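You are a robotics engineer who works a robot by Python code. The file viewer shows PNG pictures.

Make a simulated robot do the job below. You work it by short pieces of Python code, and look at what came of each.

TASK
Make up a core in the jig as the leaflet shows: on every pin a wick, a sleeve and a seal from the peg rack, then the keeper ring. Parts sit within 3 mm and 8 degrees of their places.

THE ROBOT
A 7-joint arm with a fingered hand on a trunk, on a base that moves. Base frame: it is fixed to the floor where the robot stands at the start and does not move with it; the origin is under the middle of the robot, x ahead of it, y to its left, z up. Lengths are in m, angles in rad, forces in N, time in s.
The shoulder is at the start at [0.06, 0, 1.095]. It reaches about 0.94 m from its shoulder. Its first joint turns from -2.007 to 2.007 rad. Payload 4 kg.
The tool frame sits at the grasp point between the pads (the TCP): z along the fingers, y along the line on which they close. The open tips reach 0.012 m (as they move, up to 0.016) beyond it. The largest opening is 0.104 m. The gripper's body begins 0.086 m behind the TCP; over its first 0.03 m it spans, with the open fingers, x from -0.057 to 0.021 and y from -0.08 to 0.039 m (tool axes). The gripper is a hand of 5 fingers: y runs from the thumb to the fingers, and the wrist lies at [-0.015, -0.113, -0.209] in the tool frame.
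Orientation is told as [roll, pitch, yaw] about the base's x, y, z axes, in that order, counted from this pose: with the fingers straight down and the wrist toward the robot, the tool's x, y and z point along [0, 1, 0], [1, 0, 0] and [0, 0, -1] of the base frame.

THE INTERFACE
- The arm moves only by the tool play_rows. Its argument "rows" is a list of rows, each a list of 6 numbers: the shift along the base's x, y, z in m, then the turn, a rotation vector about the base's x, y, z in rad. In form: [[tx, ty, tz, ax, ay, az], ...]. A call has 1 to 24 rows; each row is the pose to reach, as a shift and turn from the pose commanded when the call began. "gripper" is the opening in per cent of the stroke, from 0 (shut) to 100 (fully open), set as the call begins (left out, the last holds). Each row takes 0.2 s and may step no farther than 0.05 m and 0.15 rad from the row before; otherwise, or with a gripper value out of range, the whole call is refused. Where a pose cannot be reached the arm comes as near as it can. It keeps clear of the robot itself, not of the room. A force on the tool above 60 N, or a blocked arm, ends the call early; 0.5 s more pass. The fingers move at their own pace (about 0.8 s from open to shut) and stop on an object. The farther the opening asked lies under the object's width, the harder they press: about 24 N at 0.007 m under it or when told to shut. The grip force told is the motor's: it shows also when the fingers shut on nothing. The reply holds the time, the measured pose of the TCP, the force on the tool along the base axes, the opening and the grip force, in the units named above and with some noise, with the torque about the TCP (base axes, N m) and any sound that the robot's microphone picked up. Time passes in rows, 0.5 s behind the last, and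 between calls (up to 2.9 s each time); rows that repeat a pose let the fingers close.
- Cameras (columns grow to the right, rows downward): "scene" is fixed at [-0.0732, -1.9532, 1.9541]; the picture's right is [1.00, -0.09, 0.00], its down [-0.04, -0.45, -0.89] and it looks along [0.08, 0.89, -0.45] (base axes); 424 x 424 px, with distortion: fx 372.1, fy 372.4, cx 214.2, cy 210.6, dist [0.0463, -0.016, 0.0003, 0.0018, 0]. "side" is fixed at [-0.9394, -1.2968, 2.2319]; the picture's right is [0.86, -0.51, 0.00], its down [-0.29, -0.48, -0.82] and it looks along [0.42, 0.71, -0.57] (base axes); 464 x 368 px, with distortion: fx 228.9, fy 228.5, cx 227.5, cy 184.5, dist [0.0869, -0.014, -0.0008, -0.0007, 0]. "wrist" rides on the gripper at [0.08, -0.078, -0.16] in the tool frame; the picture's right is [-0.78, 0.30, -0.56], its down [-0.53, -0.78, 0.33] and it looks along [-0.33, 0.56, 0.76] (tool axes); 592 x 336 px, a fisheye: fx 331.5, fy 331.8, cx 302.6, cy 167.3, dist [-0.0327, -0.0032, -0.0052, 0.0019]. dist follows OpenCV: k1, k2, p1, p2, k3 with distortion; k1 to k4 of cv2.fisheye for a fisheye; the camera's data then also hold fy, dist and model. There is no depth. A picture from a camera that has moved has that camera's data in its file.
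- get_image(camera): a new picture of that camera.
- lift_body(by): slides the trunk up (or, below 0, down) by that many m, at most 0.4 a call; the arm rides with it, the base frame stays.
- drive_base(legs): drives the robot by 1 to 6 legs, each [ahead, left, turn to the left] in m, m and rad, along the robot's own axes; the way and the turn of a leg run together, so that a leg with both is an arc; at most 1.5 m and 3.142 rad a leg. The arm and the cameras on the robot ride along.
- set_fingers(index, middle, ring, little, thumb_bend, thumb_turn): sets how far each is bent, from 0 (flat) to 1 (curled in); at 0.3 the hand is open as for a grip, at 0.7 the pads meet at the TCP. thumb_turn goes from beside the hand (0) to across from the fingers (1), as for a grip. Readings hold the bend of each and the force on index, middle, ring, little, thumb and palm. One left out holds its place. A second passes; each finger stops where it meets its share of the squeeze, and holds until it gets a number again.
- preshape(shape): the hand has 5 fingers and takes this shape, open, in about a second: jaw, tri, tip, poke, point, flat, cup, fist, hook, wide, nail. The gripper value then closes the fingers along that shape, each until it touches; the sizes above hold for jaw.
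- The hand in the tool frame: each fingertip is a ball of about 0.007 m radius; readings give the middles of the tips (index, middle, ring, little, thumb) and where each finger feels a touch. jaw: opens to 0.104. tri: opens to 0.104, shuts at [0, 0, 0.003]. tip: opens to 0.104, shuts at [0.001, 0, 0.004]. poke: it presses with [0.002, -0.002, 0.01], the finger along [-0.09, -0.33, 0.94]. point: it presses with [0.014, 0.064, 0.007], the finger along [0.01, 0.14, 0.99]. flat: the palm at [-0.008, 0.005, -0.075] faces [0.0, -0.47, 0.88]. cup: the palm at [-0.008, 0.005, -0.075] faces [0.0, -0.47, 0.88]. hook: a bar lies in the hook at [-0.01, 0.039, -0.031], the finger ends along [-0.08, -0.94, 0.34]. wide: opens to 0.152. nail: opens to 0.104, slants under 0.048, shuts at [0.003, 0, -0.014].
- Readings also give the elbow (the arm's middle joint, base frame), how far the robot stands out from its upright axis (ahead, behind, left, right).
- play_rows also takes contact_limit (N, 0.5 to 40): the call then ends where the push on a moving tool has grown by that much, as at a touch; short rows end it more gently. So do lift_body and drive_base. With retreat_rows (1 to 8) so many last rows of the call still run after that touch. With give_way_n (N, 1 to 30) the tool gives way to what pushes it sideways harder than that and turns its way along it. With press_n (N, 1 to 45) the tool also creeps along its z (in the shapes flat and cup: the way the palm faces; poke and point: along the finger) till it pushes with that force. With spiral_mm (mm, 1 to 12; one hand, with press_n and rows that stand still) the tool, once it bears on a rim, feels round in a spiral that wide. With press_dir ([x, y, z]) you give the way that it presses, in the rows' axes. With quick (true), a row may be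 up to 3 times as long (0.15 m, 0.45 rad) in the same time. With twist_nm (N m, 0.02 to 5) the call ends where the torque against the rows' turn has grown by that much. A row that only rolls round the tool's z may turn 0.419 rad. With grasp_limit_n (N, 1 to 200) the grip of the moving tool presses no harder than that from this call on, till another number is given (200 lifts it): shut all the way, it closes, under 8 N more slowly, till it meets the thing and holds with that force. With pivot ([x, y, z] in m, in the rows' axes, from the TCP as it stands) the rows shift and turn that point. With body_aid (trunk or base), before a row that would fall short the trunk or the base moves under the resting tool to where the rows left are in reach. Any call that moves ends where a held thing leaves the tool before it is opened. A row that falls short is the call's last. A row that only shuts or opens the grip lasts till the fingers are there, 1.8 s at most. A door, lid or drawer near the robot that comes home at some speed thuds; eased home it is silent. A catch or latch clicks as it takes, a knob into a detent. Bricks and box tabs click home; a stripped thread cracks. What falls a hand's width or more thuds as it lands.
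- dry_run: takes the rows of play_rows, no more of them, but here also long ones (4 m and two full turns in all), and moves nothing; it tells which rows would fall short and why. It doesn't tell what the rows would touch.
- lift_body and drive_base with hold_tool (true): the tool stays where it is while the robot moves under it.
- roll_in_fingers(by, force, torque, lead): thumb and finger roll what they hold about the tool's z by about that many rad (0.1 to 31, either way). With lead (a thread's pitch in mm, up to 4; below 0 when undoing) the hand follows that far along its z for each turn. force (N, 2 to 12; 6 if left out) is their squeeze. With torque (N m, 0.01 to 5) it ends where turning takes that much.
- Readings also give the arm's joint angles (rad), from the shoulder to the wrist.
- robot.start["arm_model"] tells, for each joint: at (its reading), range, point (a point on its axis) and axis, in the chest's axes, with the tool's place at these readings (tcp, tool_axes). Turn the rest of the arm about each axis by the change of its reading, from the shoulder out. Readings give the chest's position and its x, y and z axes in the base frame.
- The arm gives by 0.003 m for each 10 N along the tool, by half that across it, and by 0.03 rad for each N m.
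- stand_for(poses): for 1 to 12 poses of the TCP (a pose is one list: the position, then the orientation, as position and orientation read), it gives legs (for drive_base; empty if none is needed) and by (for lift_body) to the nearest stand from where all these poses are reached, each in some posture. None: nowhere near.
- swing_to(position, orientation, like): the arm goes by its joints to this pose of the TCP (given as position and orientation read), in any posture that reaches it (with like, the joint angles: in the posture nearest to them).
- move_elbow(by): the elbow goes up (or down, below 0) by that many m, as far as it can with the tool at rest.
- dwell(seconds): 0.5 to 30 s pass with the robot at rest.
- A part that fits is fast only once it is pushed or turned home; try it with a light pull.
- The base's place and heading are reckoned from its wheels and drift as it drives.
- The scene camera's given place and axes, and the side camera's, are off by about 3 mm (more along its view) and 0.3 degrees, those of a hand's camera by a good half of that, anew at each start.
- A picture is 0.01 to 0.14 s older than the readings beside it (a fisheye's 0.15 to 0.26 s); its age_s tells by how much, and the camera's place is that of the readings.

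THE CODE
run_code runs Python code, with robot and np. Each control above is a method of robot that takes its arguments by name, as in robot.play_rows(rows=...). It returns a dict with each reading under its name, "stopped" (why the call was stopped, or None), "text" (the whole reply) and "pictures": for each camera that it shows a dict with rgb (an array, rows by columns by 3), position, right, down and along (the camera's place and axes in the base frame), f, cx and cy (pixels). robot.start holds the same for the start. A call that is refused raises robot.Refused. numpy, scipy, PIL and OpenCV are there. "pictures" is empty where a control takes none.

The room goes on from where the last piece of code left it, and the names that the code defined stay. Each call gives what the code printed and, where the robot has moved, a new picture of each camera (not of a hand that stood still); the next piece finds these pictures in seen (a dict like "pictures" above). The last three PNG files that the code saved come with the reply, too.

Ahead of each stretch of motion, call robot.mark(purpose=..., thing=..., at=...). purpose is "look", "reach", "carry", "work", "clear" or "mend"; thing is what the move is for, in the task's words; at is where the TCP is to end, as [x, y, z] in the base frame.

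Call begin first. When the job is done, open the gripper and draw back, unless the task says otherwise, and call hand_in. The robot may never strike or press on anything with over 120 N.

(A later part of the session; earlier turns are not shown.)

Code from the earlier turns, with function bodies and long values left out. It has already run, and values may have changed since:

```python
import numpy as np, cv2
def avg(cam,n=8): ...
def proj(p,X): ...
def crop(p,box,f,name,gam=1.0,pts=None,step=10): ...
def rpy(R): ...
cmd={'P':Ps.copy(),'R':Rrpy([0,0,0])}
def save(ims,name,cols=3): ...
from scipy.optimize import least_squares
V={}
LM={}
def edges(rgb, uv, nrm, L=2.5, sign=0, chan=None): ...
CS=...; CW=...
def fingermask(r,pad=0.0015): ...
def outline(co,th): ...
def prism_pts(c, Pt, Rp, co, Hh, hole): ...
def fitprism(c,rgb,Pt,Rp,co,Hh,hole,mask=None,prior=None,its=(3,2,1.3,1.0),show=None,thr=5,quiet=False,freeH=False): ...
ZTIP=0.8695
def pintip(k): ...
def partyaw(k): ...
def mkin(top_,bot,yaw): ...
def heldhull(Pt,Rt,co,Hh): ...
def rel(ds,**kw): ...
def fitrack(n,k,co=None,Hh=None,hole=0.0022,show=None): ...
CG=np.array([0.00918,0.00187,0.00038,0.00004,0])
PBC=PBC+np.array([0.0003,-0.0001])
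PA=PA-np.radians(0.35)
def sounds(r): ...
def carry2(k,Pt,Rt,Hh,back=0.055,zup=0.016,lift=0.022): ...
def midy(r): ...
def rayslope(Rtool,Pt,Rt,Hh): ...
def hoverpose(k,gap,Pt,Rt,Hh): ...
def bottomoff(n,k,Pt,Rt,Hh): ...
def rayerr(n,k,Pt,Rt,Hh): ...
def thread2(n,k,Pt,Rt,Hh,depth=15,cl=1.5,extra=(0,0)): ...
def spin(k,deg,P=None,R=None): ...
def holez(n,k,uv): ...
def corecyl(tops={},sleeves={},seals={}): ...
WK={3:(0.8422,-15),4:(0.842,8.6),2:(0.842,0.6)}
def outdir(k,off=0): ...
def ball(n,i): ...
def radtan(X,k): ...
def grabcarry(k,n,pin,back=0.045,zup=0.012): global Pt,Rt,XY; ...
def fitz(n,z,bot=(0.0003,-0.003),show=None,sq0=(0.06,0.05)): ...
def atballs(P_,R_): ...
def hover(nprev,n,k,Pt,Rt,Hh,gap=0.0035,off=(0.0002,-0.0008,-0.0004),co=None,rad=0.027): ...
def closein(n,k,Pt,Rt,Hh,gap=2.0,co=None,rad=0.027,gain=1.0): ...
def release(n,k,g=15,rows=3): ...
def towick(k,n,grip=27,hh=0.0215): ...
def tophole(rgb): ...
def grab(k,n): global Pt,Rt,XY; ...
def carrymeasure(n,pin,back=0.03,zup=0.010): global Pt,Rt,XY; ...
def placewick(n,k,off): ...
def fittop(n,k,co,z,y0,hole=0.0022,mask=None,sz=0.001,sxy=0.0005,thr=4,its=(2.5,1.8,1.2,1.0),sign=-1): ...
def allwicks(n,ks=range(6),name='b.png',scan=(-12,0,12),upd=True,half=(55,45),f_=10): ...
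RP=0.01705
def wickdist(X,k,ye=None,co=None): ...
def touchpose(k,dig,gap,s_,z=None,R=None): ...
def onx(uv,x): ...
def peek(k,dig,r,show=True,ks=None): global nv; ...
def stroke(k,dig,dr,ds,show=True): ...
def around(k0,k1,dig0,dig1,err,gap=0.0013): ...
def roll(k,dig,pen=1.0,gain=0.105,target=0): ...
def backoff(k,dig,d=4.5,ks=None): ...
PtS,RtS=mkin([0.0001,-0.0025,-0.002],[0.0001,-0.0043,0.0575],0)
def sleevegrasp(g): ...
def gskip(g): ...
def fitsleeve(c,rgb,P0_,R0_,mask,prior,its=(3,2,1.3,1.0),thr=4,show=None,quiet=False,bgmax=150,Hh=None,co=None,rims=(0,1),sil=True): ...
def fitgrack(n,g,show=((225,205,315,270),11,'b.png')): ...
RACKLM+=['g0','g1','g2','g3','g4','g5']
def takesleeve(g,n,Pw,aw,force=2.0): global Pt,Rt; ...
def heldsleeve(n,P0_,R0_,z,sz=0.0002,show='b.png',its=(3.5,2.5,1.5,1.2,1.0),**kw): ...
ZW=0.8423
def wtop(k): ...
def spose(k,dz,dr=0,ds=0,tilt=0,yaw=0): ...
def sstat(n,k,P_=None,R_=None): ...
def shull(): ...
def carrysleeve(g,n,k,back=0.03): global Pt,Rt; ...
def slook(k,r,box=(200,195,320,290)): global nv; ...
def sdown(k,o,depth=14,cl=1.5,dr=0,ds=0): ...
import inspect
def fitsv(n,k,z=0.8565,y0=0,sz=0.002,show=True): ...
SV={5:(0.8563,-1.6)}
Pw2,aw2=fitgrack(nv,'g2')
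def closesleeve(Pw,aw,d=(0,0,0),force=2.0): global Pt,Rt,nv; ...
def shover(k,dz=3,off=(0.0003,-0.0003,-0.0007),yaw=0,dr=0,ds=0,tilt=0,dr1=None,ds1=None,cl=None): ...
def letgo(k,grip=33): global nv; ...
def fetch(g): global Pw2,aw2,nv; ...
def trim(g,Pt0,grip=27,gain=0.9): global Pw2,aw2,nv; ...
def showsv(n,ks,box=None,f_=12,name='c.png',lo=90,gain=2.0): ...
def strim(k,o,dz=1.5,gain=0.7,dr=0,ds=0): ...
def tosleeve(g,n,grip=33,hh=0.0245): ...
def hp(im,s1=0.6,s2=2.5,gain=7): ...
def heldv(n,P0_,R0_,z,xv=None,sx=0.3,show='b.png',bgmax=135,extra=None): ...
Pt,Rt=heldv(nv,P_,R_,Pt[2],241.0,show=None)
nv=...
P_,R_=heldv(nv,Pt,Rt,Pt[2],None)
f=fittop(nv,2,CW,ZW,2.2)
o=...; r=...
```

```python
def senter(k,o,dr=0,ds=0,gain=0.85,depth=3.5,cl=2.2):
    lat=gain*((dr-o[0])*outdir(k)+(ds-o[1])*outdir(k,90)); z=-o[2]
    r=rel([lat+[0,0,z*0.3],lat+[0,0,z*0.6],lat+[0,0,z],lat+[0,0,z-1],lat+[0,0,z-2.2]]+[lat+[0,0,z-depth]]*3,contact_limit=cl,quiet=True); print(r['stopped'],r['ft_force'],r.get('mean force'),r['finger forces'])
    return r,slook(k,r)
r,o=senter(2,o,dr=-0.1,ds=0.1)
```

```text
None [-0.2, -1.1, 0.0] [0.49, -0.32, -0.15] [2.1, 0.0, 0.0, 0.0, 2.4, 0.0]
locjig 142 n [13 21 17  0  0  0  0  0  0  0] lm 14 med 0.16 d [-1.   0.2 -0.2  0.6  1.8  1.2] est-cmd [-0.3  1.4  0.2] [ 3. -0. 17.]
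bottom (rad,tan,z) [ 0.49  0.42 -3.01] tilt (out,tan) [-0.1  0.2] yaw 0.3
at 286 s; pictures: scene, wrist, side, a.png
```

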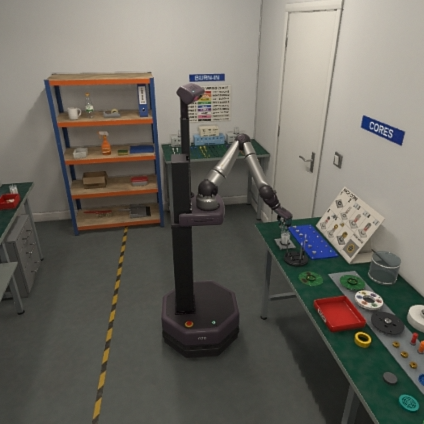

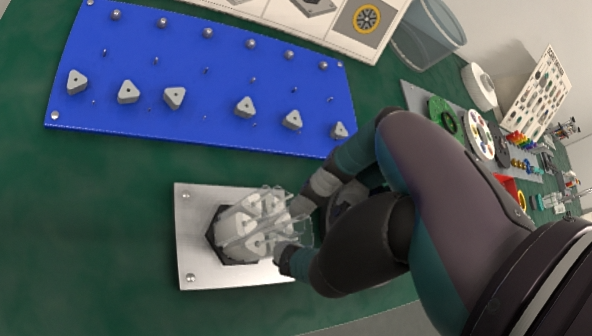

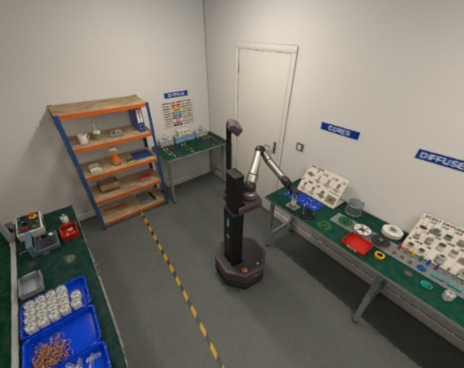

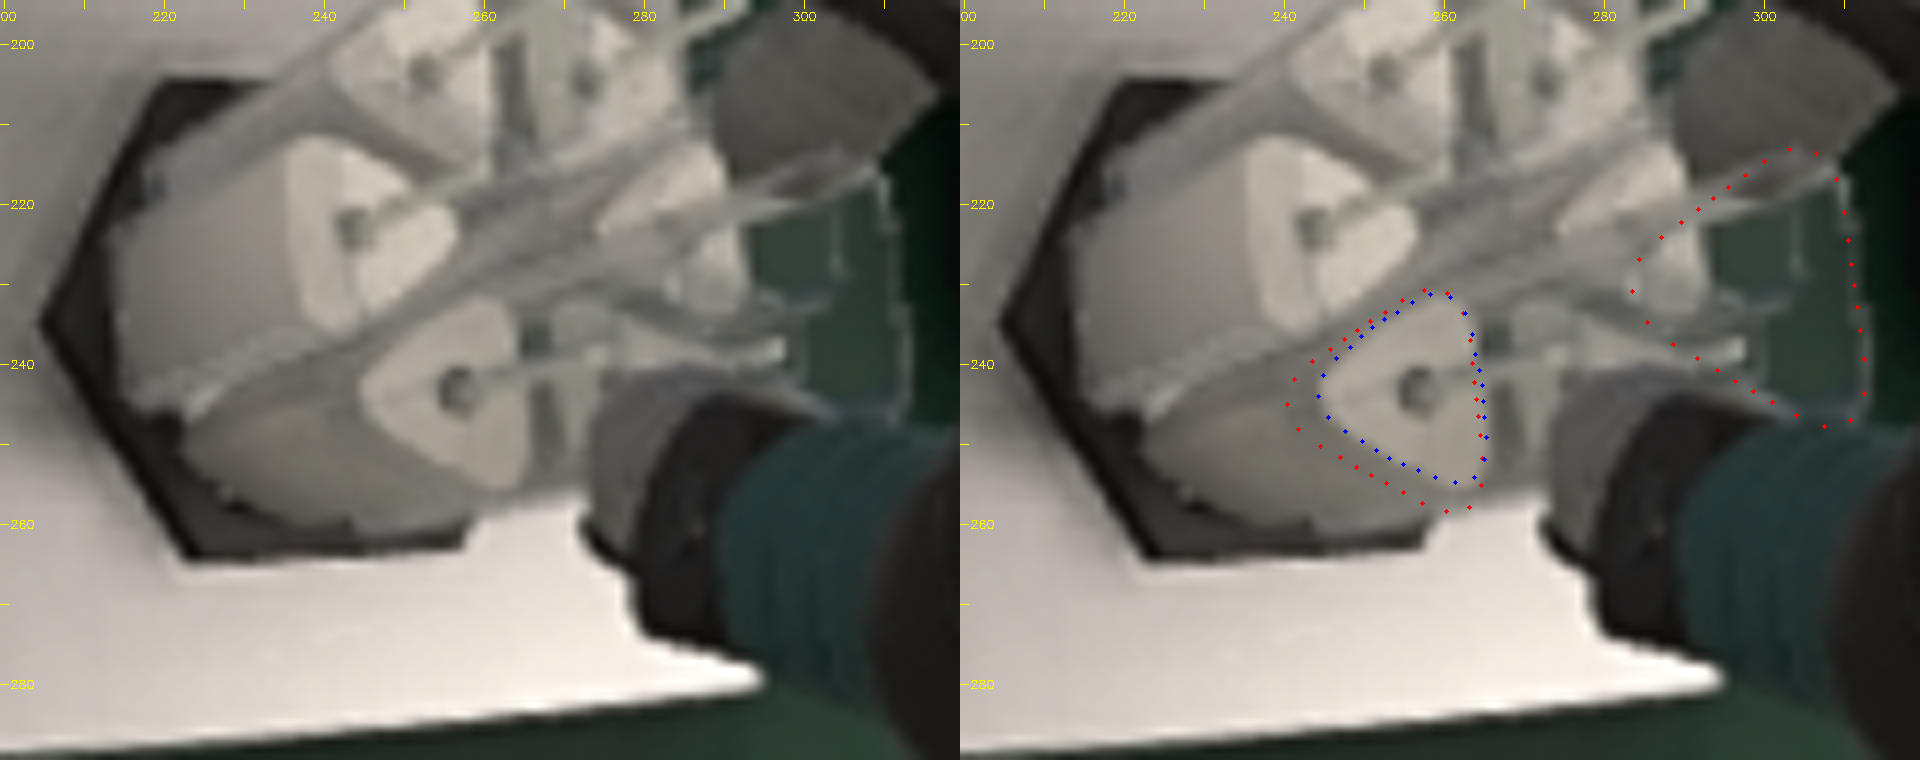

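```python
lat=-0.4*outdir(2)-0.3*outdir(2,90)
r=rel([lat+[0,0,z] for z in(-3.5,-7,-10,-12.5,-12.5)],contact_limit=2.5,quiet=True); print(r['stopped'],r['ft_force'],r['finger forces'])
o=slook(2,r)
if not r['stopped']:
    r=letgo(2); allwicks(nv); showsv(nv,range(6),f_=10,lo=60,gain=1.8)
```

```text
None [0.3, 0.0, 1.3] [2.3, 0.1, 0.1, 0.1, 2.3, 0.1]
locjig 143 n [13 21 15  0  0  0  1  0  0  0] lm 14 med 0.12 d [-1.5 -0.1  1.1  1.1  1.2  0.4] est-cmd [-0.3  2.3  0.2] [ 4. -1. 17.]
bottom (rad,tan,z) [  0.43  -0.78 -15.53] tilt (out,tan) [-0.1  0.2] yaw 0.3
None 0.0336 [0.1, 0.0, 0.0, 0.0, 0.0, 0.0] []
locjig 144 n [13 21 14  0  0  0  1  0  0  0] lm 13 med 0.1 d [-1.3 -0.2  0.7  1.7  2.1  0.6] est-cmd [-0.1  2.3 -0.1] [ 4. -0. 17.]
wick 0 yaw -2.2 +- 0.7 d [-0.3 -0.3 -0. ] n 54 med 0.09
wick 1 yaw 3.4 +- 0.7 d [-0.2 -0.3  0. ] n 63 med 0.14
wick 2 yaw 1.6 +- 0.7 d [ 0.1 -0.2  0.4] n 55 med 0.11
wick 3 yaw 2.2 +- 1.0 d [-0.   0.   0.1] n 34 med 0.14
wick 4 yaw 6.1 +- 0.7 d [-0.2 -0.1 -0.2] n 64 med 0.09
wick 5 yaw -2.4 +- 0.9 d [-0.2 -0.2 -0.1] n 43 med 0.14
at 288 s; pictures: scene, wrist, side, a.png, b.png, c.png
```

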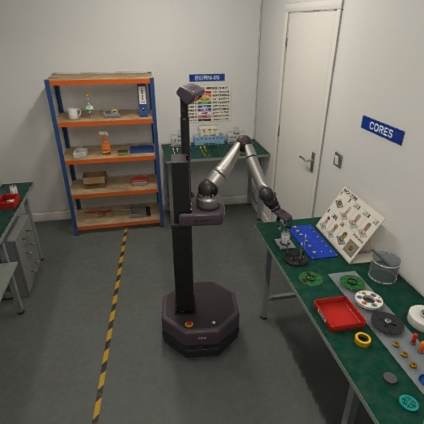

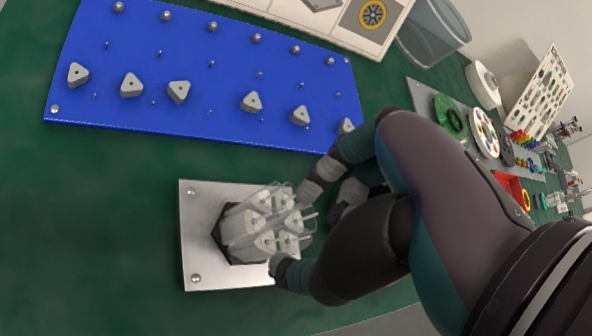

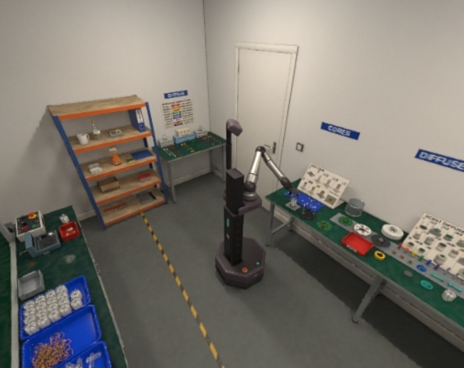

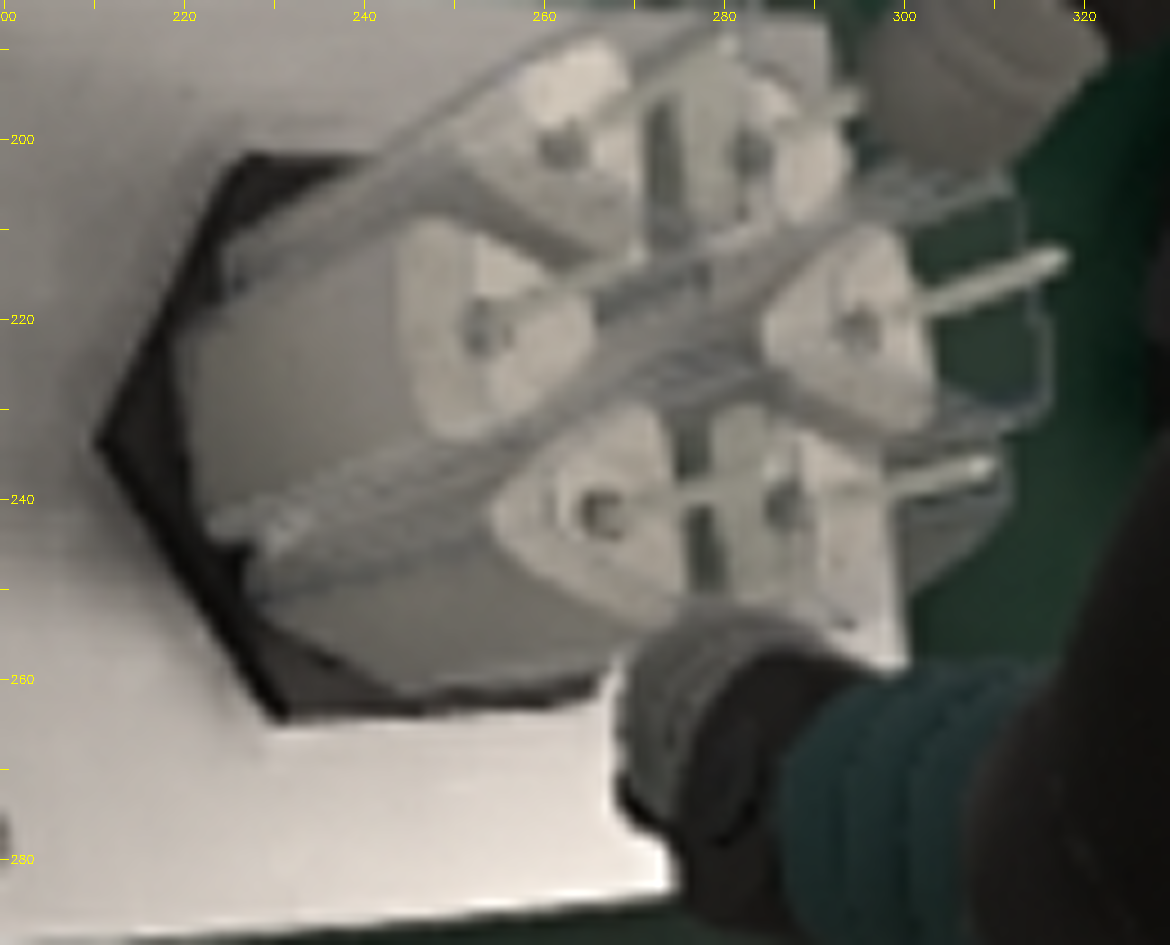

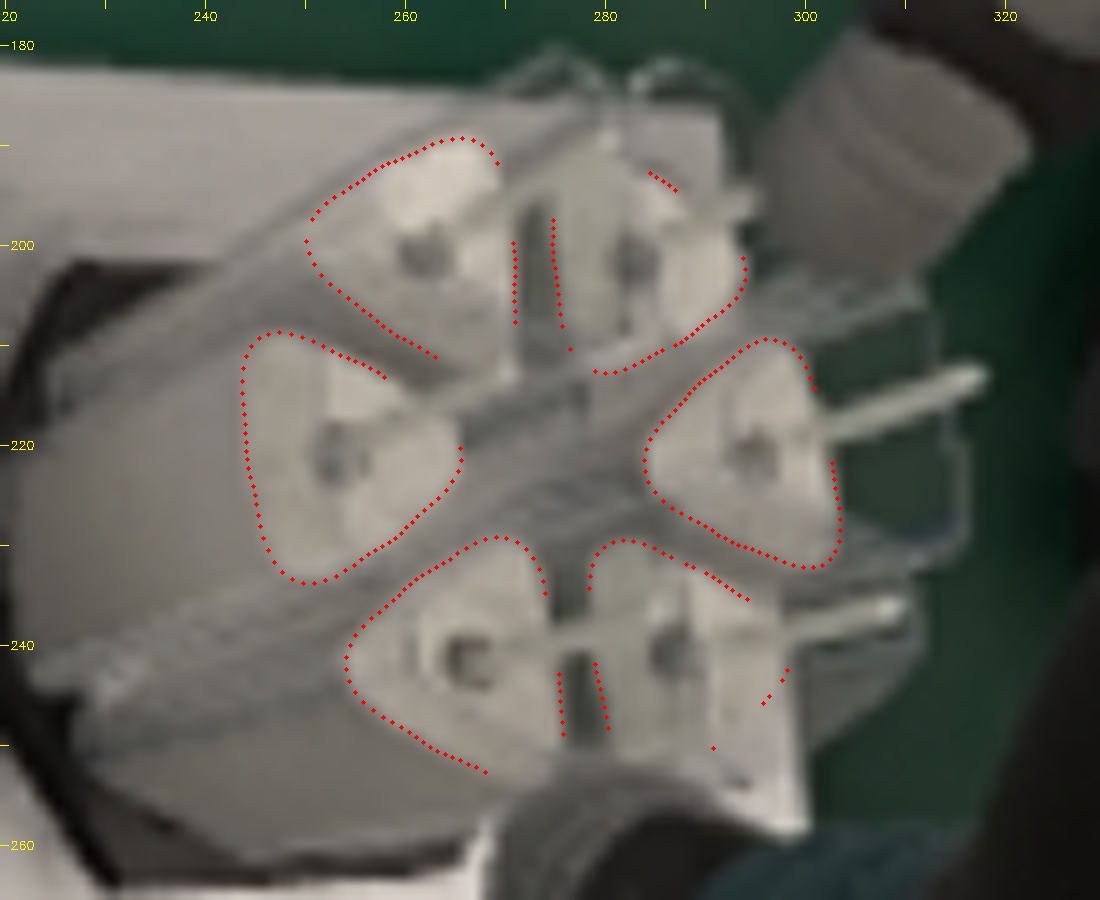

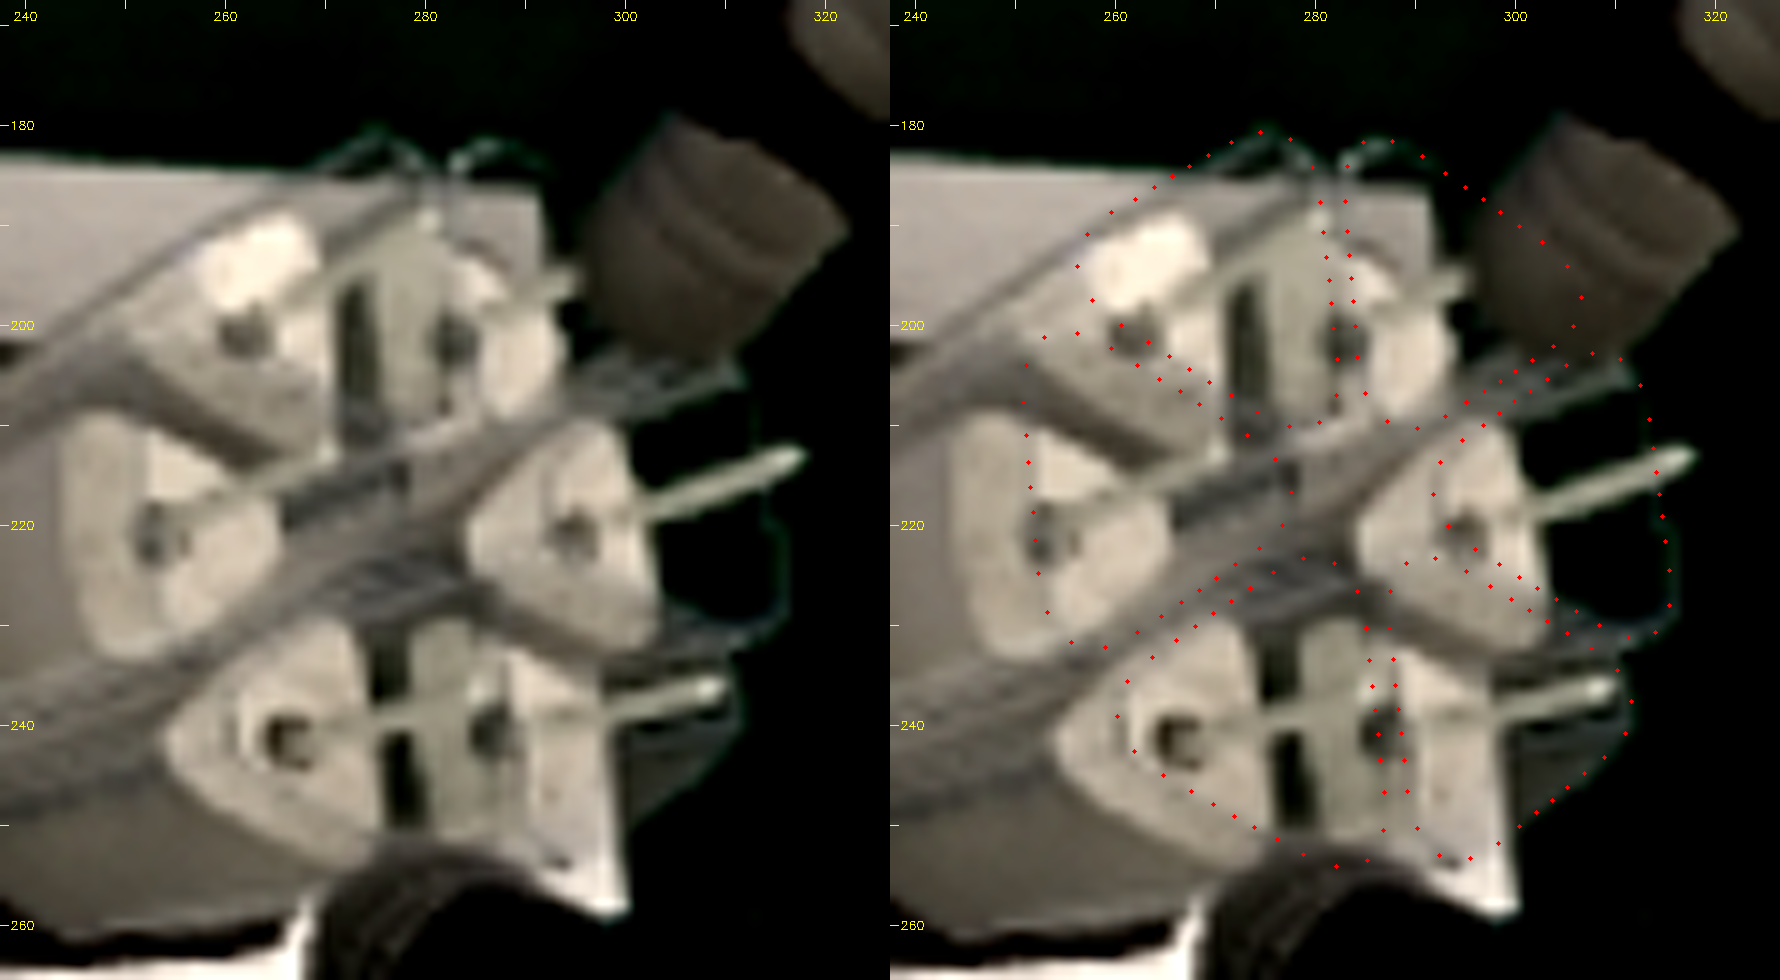

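```python
SV[2]=(0.8563,0.0); corecyl(WK,SV); print(nv, np.round(cmd['P'],4), np.round(np.degrees(rpy(cmd['R'])),1))
W=avg('wrist',16); V[nv]['W']=W; V[nv]['c']['rgb']=W['rgb']
for n_ in (98,102,103,104,105,110,117,121,125,139,140,141,142,143,144):
    row=[]
    for k in range(6):
        try:
            f=fittop(n_,k,CW,ZW,WK[k][1],sz=0.0004)
            row.append('%5.1f(%2d)'%(f['yaw'],f['n']) if f else '    -    ')
        except Exception as e: row.append('   err   ')
    print(n_,' '.join(row))
```

```text
144 [ 0.4889 -0.1293  0.882 ] [ -0.4  -0.1 -23.5]
98  -0.7(51)  -3.6(54)   3.1(63)   5.3(64)  -0.7(51)   0.2(53)
102  -0.4(61)  -3.8(64)   3.0(47)     -      -3.0(41)   0.3(49)
103   1.0(63)  -2.5(59)   2.3(62)   3.9(33)   0.8(30)   2.3(53)
104   0.8(63)  -0.0(58)   0.6(61)   3.9(35)   2.0(48)   1.6(52)
105   0.4(62)  -1.8(62)   2.0(62)   4.4(33)   4.2(56)   1.4(52)
110  -0.6(63)  -3.3(63)   2.3(52)   3.0(32)   4.8(55)  -2.1(53)
117  -2.4(54)  -2.9(59)   2.2(63)   4.5(62)   4.3(54)   0.2(59)
121  -0.3(42)  -4.2(54)   1.9(64)   3.1(61)   5.0(52)   0.0(62)
125   0.5(54)  -1.6(61)   2.5(63)   1.9(50)   5.0(52)  -0.9(61)
139  -0.4(63)   0.8(64)   1.5(59)   3.7(34)   4.4(49)   2.2(54)
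140  -0.5(54)   3.4(63)   2.2(63)   0.6(31)   5.4(57)  -1.2(46)
141  -1.0(55)   1.5(64)   1.6(63)   2.3(29)   5.5(57)   0.6(46)
142  -0.8(55)   3.2(64)   0.8(63)   5.6(27)   5.9(61)   1.5(44)
143   0.3(53)   2.6(65)  -0.2(49)   1.3(24)   4.0(48)   7.9(35)
144  -2.0(54)   3.4(63)   1.3(55)   2.5(35)   6.1(64)  -2.2(43)
at 288 s; pictures: none, as the robot has not moved
```

```python
ims=[crop(V[107]['W']['rgb'],(310,10,380,75),9,None),crop(V[99]['W']['rgb'],(220,0,290,65),9,None),crop(V[106]['W']['rgb'],(230,40,300,105),9,None)]
for k in ('s0','s2','s4'):
    u=proj(V[144]['c'],LM[k])[0].astype(int); ims.append(crop(np.clip(V[144]['W']['rgb']*1.4,0,255).astype(np.uint8),(u[0]-21,u[1]-18,u[0]+21,u[1]+21),15,None))
save(ims,'a.png',cols=3)
```

```text
at 288 s; pictures: a.png
```

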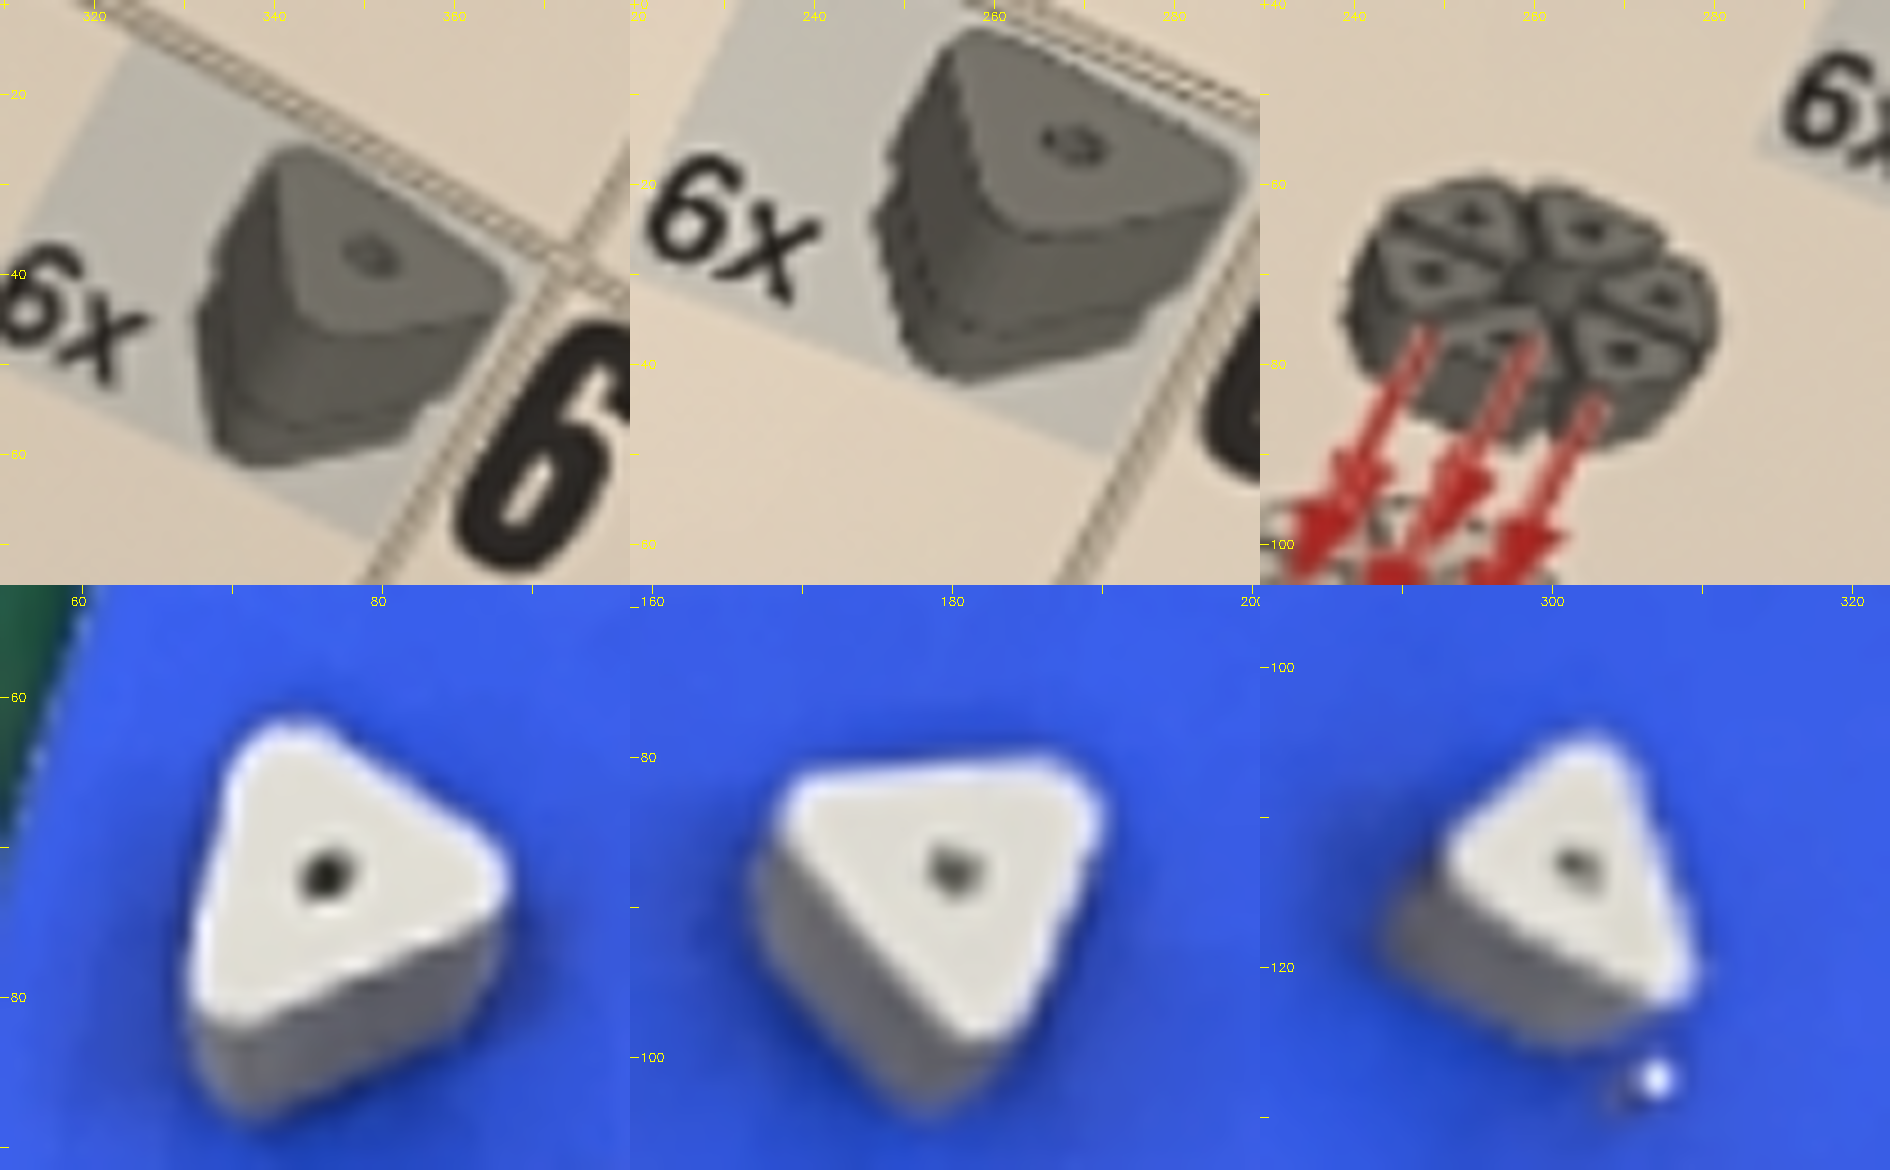

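```python
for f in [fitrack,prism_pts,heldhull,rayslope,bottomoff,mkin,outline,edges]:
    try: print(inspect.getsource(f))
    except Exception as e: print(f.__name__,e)
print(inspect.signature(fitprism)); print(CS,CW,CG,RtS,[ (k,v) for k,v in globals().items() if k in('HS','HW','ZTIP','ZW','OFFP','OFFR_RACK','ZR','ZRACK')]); print(RACKLM,{k:np.round(LM[k],4) for k in RACKLM})
ims=[]
for n_,k in((144,4),(144,3),(121,5),(121,4),(113,5),(105,4),(98,5),(135,0),(117,5),(125,5),(110,4),(139,4)):
    c=V[n_]['c']; P_=proj(c,np.array([pintip(k)-[0,0,z] for z in(0,0.003,0.006,0.009)])); u=P_[0].astype(int); ims.append(crop(V[n_]['W']['rgb'],(u[0]-12,u[1]-8,u[0]+8,u[1]+8),22,None,pts=P_))
save(ims,'a.png',cols=4)
```

```text
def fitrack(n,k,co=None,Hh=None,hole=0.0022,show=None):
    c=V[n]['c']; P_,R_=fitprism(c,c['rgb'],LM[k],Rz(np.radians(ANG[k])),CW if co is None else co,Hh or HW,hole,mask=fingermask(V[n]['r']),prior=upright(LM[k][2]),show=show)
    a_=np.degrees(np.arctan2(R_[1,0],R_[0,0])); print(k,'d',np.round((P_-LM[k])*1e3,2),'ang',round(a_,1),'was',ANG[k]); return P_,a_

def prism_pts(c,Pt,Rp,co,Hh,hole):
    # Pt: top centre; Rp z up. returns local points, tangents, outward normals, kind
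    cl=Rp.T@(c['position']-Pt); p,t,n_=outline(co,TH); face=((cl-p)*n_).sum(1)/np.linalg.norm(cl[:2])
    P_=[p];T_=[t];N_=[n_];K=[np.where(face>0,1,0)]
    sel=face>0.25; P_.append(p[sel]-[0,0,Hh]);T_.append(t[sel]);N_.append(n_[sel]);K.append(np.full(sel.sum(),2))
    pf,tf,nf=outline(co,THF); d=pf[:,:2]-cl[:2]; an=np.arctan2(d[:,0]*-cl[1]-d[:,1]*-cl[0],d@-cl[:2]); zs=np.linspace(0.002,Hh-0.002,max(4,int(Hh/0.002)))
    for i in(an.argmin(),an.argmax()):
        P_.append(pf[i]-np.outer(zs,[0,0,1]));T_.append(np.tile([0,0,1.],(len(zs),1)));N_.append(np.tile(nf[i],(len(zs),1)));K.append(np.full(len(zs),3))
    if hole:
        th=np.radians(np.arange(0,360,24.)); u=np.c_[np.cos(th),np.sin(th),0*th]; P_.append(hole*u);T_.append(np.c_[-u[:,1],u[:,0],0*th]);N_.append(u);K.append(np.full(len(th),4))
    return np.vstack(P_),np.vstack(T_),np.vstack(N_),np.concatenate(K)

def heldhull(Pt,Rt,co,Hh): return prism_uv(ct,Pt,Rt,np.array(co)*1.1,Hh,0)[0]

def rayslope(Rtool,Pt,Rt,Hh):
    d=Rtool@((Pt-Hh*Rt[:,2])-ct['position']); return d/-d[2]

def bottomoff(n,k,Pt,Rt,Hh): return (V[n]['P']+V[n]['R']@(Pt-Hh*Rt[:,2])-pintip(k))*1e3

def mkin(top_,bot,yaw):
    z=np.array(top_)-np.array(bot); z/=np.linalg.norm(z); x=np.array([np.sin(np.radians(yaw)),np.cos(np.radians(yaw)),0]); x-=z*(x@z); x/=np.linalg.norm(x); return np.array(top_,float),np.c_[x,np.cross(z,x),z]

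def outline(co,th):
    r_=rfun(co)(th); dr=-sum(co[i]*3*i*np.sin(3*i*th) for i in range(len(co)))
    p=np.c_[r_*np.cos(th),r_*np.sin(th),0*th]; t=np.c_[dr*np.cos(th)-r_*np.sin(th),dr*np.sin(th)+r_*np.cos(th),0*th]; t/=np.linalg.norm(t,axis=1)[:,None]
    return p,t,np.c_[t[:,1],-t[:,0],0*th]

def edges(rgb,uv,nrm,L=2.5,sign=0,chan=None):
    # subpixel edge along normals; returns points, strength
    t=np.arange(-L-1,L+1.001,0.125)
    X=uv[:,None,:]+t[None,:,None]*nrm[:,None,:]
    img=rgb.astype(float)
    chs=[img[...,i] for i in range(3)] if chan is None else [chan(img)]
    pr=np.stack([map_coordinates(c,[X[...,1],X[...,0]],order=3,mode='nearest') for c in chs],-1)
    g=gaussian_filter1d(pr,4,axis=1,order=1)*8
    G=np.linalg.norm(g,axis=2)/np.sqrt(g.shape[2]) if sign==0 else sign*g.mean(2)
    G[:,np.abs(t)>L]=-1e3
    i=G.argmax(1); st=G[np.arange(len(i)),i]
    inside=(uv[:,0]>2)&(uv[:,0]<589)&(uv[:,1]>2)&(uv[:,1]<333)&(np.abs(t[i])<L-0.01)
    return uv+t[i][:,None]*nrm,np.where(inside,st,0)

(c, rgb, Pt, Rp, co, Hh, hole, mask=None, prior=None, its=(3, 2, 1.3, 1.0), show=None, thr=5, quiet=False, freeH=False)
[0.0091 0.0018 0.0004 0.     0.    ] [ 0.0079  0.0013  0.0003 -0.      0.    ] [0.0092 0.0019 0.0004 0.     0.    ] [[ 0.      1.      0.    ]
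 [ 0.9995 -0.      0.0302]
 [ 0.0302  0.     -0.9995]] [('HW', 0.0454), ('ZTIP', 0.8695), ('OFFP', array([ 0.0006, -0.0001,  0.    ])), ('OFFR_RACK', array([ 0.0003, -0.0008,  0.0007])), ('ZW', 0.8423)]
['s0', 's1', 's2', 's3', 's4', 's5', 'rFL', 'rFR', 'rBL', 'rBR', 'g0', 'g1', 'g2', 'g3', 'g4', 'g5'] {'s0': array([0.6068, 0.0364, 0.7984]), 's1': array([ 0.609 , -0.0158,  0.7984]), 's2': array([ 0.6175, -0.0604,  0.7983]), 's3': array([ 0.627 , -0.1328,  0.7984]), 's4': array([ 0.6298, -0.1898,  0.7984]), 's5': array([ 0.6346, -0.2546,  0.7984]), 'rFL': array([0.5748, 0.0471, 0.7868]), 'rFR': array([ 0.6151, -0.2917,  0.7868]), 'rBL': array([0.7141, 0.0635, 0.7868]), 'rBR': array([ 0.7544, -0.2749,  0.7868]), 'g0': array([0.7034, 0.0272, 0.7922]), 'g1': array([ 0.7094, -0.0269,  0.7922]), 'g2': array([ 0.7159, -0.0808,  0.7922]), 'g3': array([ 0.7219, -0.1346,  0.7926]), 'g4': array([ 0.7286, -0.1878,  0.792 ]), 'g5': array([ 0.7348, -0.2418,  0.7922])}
at 288 s; pictures: a.png
```

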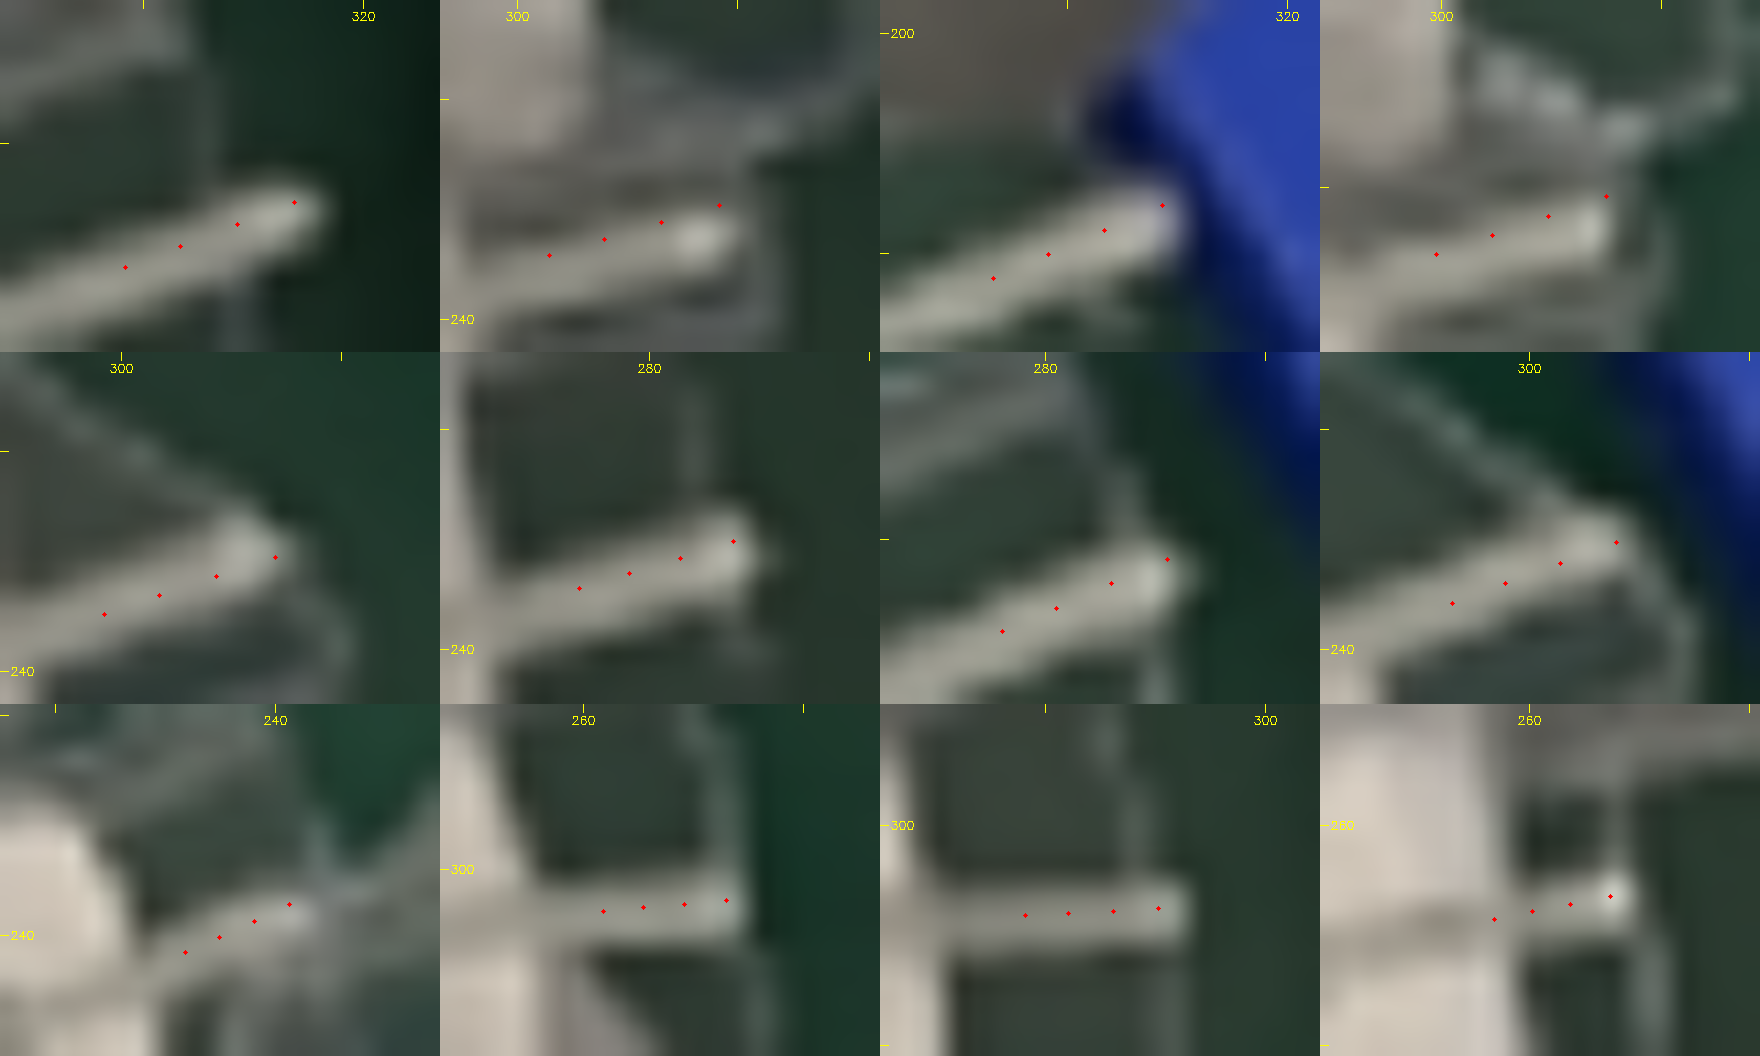

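```python
from scipy.special import erf
def tipfit(c,rgb,X,mask=None,Lb=6.0):
    u=proj(c,np.array([X,X-[0,0,0.006]])); a=u[0]-u[1]; a/=np.linalg.norm(a); b=np.array([-a[1],a[0]]); rp=0.00105/np.linalg.norm(X-c['position'])*331
    if not(10<u[0][0]<580 and 10<u[0][1]<325): return None
    yy,xx=np.mgrid[int(u[0][1])-10:int(u[0][1])+11,int(u[0][0])-10:int(u[0][0])+11]; D=np.c_[xx.ravel(),yy.ravel()]-u[0]; s_,t_=D@a,D@b
    sel=(s_>-Lb)&(s_<4.5)&(np.abs(t_)<4.5); g=rgb[yy.ravel(),xx.ravel(),0].astype(float)[sel]; s_,t_=s_[sel],t_[sel]
    if mask is not None and (mask[yy.ravel(),xx.ravel()][sel]>0).mean()>0.1: return None
    def mod(x):
        d=np.hypot(np.maximum(s_-x[0],0),t_-x[1])-rp; return x[2]+(x[3]-x[2])*0.5*(1-erf(d/0.9))
    so=least_squares(lambda x:(mod(x)-g)/10,[0,0,60,165],loss='soft_l1'); x=so.x; rms=np.sqrt(np.mean((mod(x)-g)**2))
    return u[0]+x[0]*a+x[1]*b,x[3]-x[2],rms,a,b
TO=[]
for n_ in range(60,nv+1):
    if n_ not in V or 'c' not in V[n_] or np.linalg.norm(V[n_]['P'][:2]-np.array(PBC)[:2])>0.07: continue
    try: m=fingermask(V[n_]['r'],0.001)
    except Exception: continue
    for k in range(6):
        t=tipfit(V[n_]['c'],V[n_]['W']['rgb'],pintip(k),m)
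        if t is not None and t[1]>75 and t[2]<0.17*t[1]: TO.append((n_,k,t))
print(len(TO),np.bincount([k for _,k,_ in TO],minlength=6))
for n_,k,t in TO:
    d=t[0]-proj(V[n_]['c'],pintip(k))[0]; print(n_,k,'yaw',round(np.degrees(rpy(V[n_]['R'])[2])),'along',round(d@t[3],2),'across',round(d@t[4],2),np.round(t[0]),round(t[1]),round(t[2]))
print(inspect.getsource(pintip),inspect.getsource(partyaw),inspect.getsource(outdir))
```

```text
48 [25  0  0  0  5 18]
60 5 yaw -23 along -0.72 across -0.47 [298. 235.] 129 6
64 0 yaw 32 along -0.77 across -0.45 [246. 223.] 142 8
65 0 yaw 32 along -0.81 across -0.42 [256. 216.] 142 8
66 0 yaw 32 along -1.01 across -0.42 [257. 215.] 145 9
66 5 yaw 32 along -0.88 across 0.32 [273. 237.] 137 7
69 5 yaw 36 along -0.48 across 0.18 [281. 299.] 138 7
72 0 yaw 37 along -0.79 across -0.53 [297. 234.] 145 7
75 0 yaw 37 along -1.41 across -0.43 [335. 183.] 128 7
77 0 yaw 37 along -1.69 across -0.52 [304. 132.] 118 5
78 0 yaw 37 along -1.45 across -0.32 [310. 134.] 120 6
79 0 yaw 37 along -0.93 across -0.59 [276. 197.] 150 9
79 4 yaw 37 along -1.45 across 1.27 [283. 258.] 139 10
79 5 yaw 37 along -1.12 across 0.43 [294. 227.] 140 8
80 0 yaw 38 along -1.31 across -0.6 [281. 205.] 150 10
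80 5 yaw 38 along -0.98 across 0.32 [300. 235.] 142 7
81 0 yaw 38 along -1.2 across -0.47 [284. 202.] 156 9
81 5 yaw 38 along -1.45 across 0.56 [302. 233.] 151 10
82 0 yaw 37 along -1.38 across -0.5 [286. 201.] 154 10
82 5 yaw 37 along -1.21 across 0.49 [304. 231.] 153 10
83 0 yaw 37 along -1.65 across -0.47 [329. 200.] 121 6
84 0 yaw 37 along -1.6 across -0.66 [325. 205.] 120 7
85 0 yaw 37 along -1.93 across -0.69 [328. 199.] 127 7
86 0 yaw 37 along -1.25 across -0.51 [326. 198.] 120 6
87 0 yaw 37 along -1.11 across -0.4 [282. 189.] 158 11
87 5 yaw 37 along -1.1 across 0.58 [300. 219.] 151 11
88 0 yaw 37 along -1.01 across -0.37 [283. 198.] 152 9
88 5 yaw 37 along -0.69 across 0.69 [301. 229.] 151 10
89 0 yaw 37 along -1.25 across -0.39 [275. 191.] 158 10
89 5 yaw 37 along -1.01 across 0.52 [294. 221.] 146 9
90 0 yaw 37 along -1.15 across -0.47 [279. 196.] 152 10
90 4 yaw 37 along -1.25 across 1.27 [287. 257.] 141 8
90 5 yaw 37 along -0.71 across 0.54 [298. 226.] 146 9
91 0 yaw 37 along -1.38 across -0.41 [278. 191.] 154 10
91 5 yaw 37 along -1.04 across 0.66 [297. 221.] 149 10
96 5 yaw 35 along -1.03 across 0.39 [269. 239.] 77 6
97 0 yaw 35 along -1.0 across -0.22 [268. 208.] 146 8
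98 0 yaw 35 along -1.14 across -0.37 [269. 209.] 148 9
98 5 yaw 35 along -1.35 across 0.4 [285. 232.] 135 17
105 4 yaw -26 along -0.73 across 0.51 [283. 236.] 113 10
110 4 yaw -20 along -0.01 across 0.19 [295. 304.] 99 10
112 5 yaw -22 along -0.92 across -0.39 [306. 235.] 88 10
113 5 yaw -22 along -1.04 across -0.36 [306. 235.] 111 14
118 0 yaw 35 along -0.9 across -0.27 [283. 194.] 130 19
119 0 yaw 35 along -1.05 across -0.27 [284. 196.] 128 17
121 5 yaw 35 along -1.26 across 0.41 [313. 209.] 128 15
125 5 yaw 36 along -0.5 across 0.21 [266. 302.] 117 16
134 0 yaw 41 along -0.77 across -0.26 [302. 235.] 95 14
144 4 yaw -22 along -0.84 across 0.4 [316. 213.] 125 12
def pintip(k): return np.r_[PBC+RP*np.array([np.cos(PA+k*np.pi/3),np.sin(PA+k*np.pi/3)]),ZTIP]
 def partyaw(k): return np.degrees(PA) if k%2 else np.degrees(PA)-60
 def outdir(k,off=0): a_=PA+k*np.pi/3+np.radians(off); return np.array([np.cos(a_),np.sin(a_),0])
at 288 s; pictures: none, as the robot has not moved
```

```python
TO2=list(TO)
for n_ in range(15,60):
    if n_ not in V or 'c' not in V[n_] or 'r' not in V[n_] or np.linalg.norm(V[n_]['P'][:2]-np.array(PBC)[:2])>0.07 or n_<30: continue
    try: m=fingermask(V[n_]['r'],0.001)
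    except Exception: continue
    for k in range(6):
        t=tipfit(V[n_]['c'],V[n_]['W']['rgb'],pintip(k),m)
        if t is not None and t[1]>75 and t[2]<0.14*t[1]: TO2.append((n_,k,t))
for n_,k in((144,3),(121,4),(143,3),(142,3)):
    t=tipfit(V[n_]['c'],V[n_]['W']['rgb'],pintip(k)); TO2.append((n_,k,t))
print([(n_,k) for n_,k,_ in TO2[len(TO):]])
def pm(x,k): a_=PA+x[3]+k*np.pi/3; return np.r_[np.array(PBC)[:2]+x[:2]+(RP+x[2])*np.array([np.cos(a_),np.sin(a_)]),ZTIP-0.00105+x[4]]
f=lambda x:np.concatenate([(proj(V[n_]['c'],pm(x,k))[0]-t[0])/0.2 for n_,k,t in TO2])
so=least_squares(f,np.zeros(5),x_scale=[1e-3]*3+[.02,1e-3],loss='soft_l1'); print(np.round(so.x*1e3,2),np.round(np.sqrt(np.diag(np.linalg.inv(so.jac.T@so.jac)))*1e3,2),'rms px',np.sqrt(np.mean(so.fun**2))*.2)
res=so.fun.reshape(-1,2)*.2
for k in range(6):
    for sg in(-1,1):
        i=[j for j,(n_,k_,t) in enumerate(TO2) if k_==k and np.sign(rpy(V[n_]['R'])[2])==sg]
        if i: print(k,sg,len(i),np.round(res[i].mean(0),2),np.round(res[i].std(0),2))
```

```text
[(37, 5), (38, 3), (38, 5), (39, 3), (39, 5), (48, 4), (48, 5), (51, 4), (51, 5), (144, 3), (121, 4), (143, 3), (142, 3)]
[-0.1  -0.06  0.57 -1.87 -0.51] [0.04 0.03 0.03 1.78 0.07] rms px 0.17028372927520988
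0 1 25 [ 0.01 -0.01] [0.18 0.1 ]
3 -1 5 [ 0.04 -0.06] [0.21 0.1 ]
4 -1 5 [ 0.05 -0.06] [0.24 0.1 ]
4 1 3 [-0.05  0.03] [0.33 0.11]
5 -1 8 [0.03 0.04] [0.1  0.08]
5 1 15 [-0.01 -0.02] [0.27 0.11]
at 288 s; pictures: none, as the robot has not moved
```

```python
PBC_old,RP_old,PA_old=np.array(PBC).copy(),RP,PA
PBC=np.array(PBC)[:2]+so.x[:2]; RP=RP+so.x[2]; PA=PA+so.x[3]; ZTIP=0.8690
def wtop(k): a_=PA_old+k*np.pi/3; return np.r_[PBC_old[:2]+RP_old*np.array([np.cos(a_),np.sin(a_)]),ZW]
corecyl(WK,SV)
im=np.clip(V[144]['W']['rgb']*1.5,0,255).astype(np.uint8)
save([crop(im,(60,55,220,135),6,None),crop(im,(215,80,375,160),6,None),crop(np.clip(V[115]['W']['rgb']*1.6,0,255).astype(np.uint8),(0,255,160,335),6,None),crop(np.clip(V[117]['W']['rgb']*1.5,0,255).astype(np.uint8),(180,140,340,220),6,None)],'a.png',cols=2)
print([k for k in LM])
```

```text
['g3', 'g4', 'g5', 'gs1', 'gs2', 'lc', 'rBR', 'rFR', 's3', 's4', 's5', 't0', 't1', 't2', 't3', 'w4', 'w5', 's2', 'w3', 'jBR', 'jc1', 'jFR', 'jc2', 'u0', 'u1', 'u2', 'u4', 's0', 's1', 'w0', 'w1', 'w2', 'g0', 'g1', 'g2', 'rBL', 'jBL', 'jc0', 'jc3', 'jFL', 'p1', 'p3', 'rFL']
at 288 s; pictures: a.png
```

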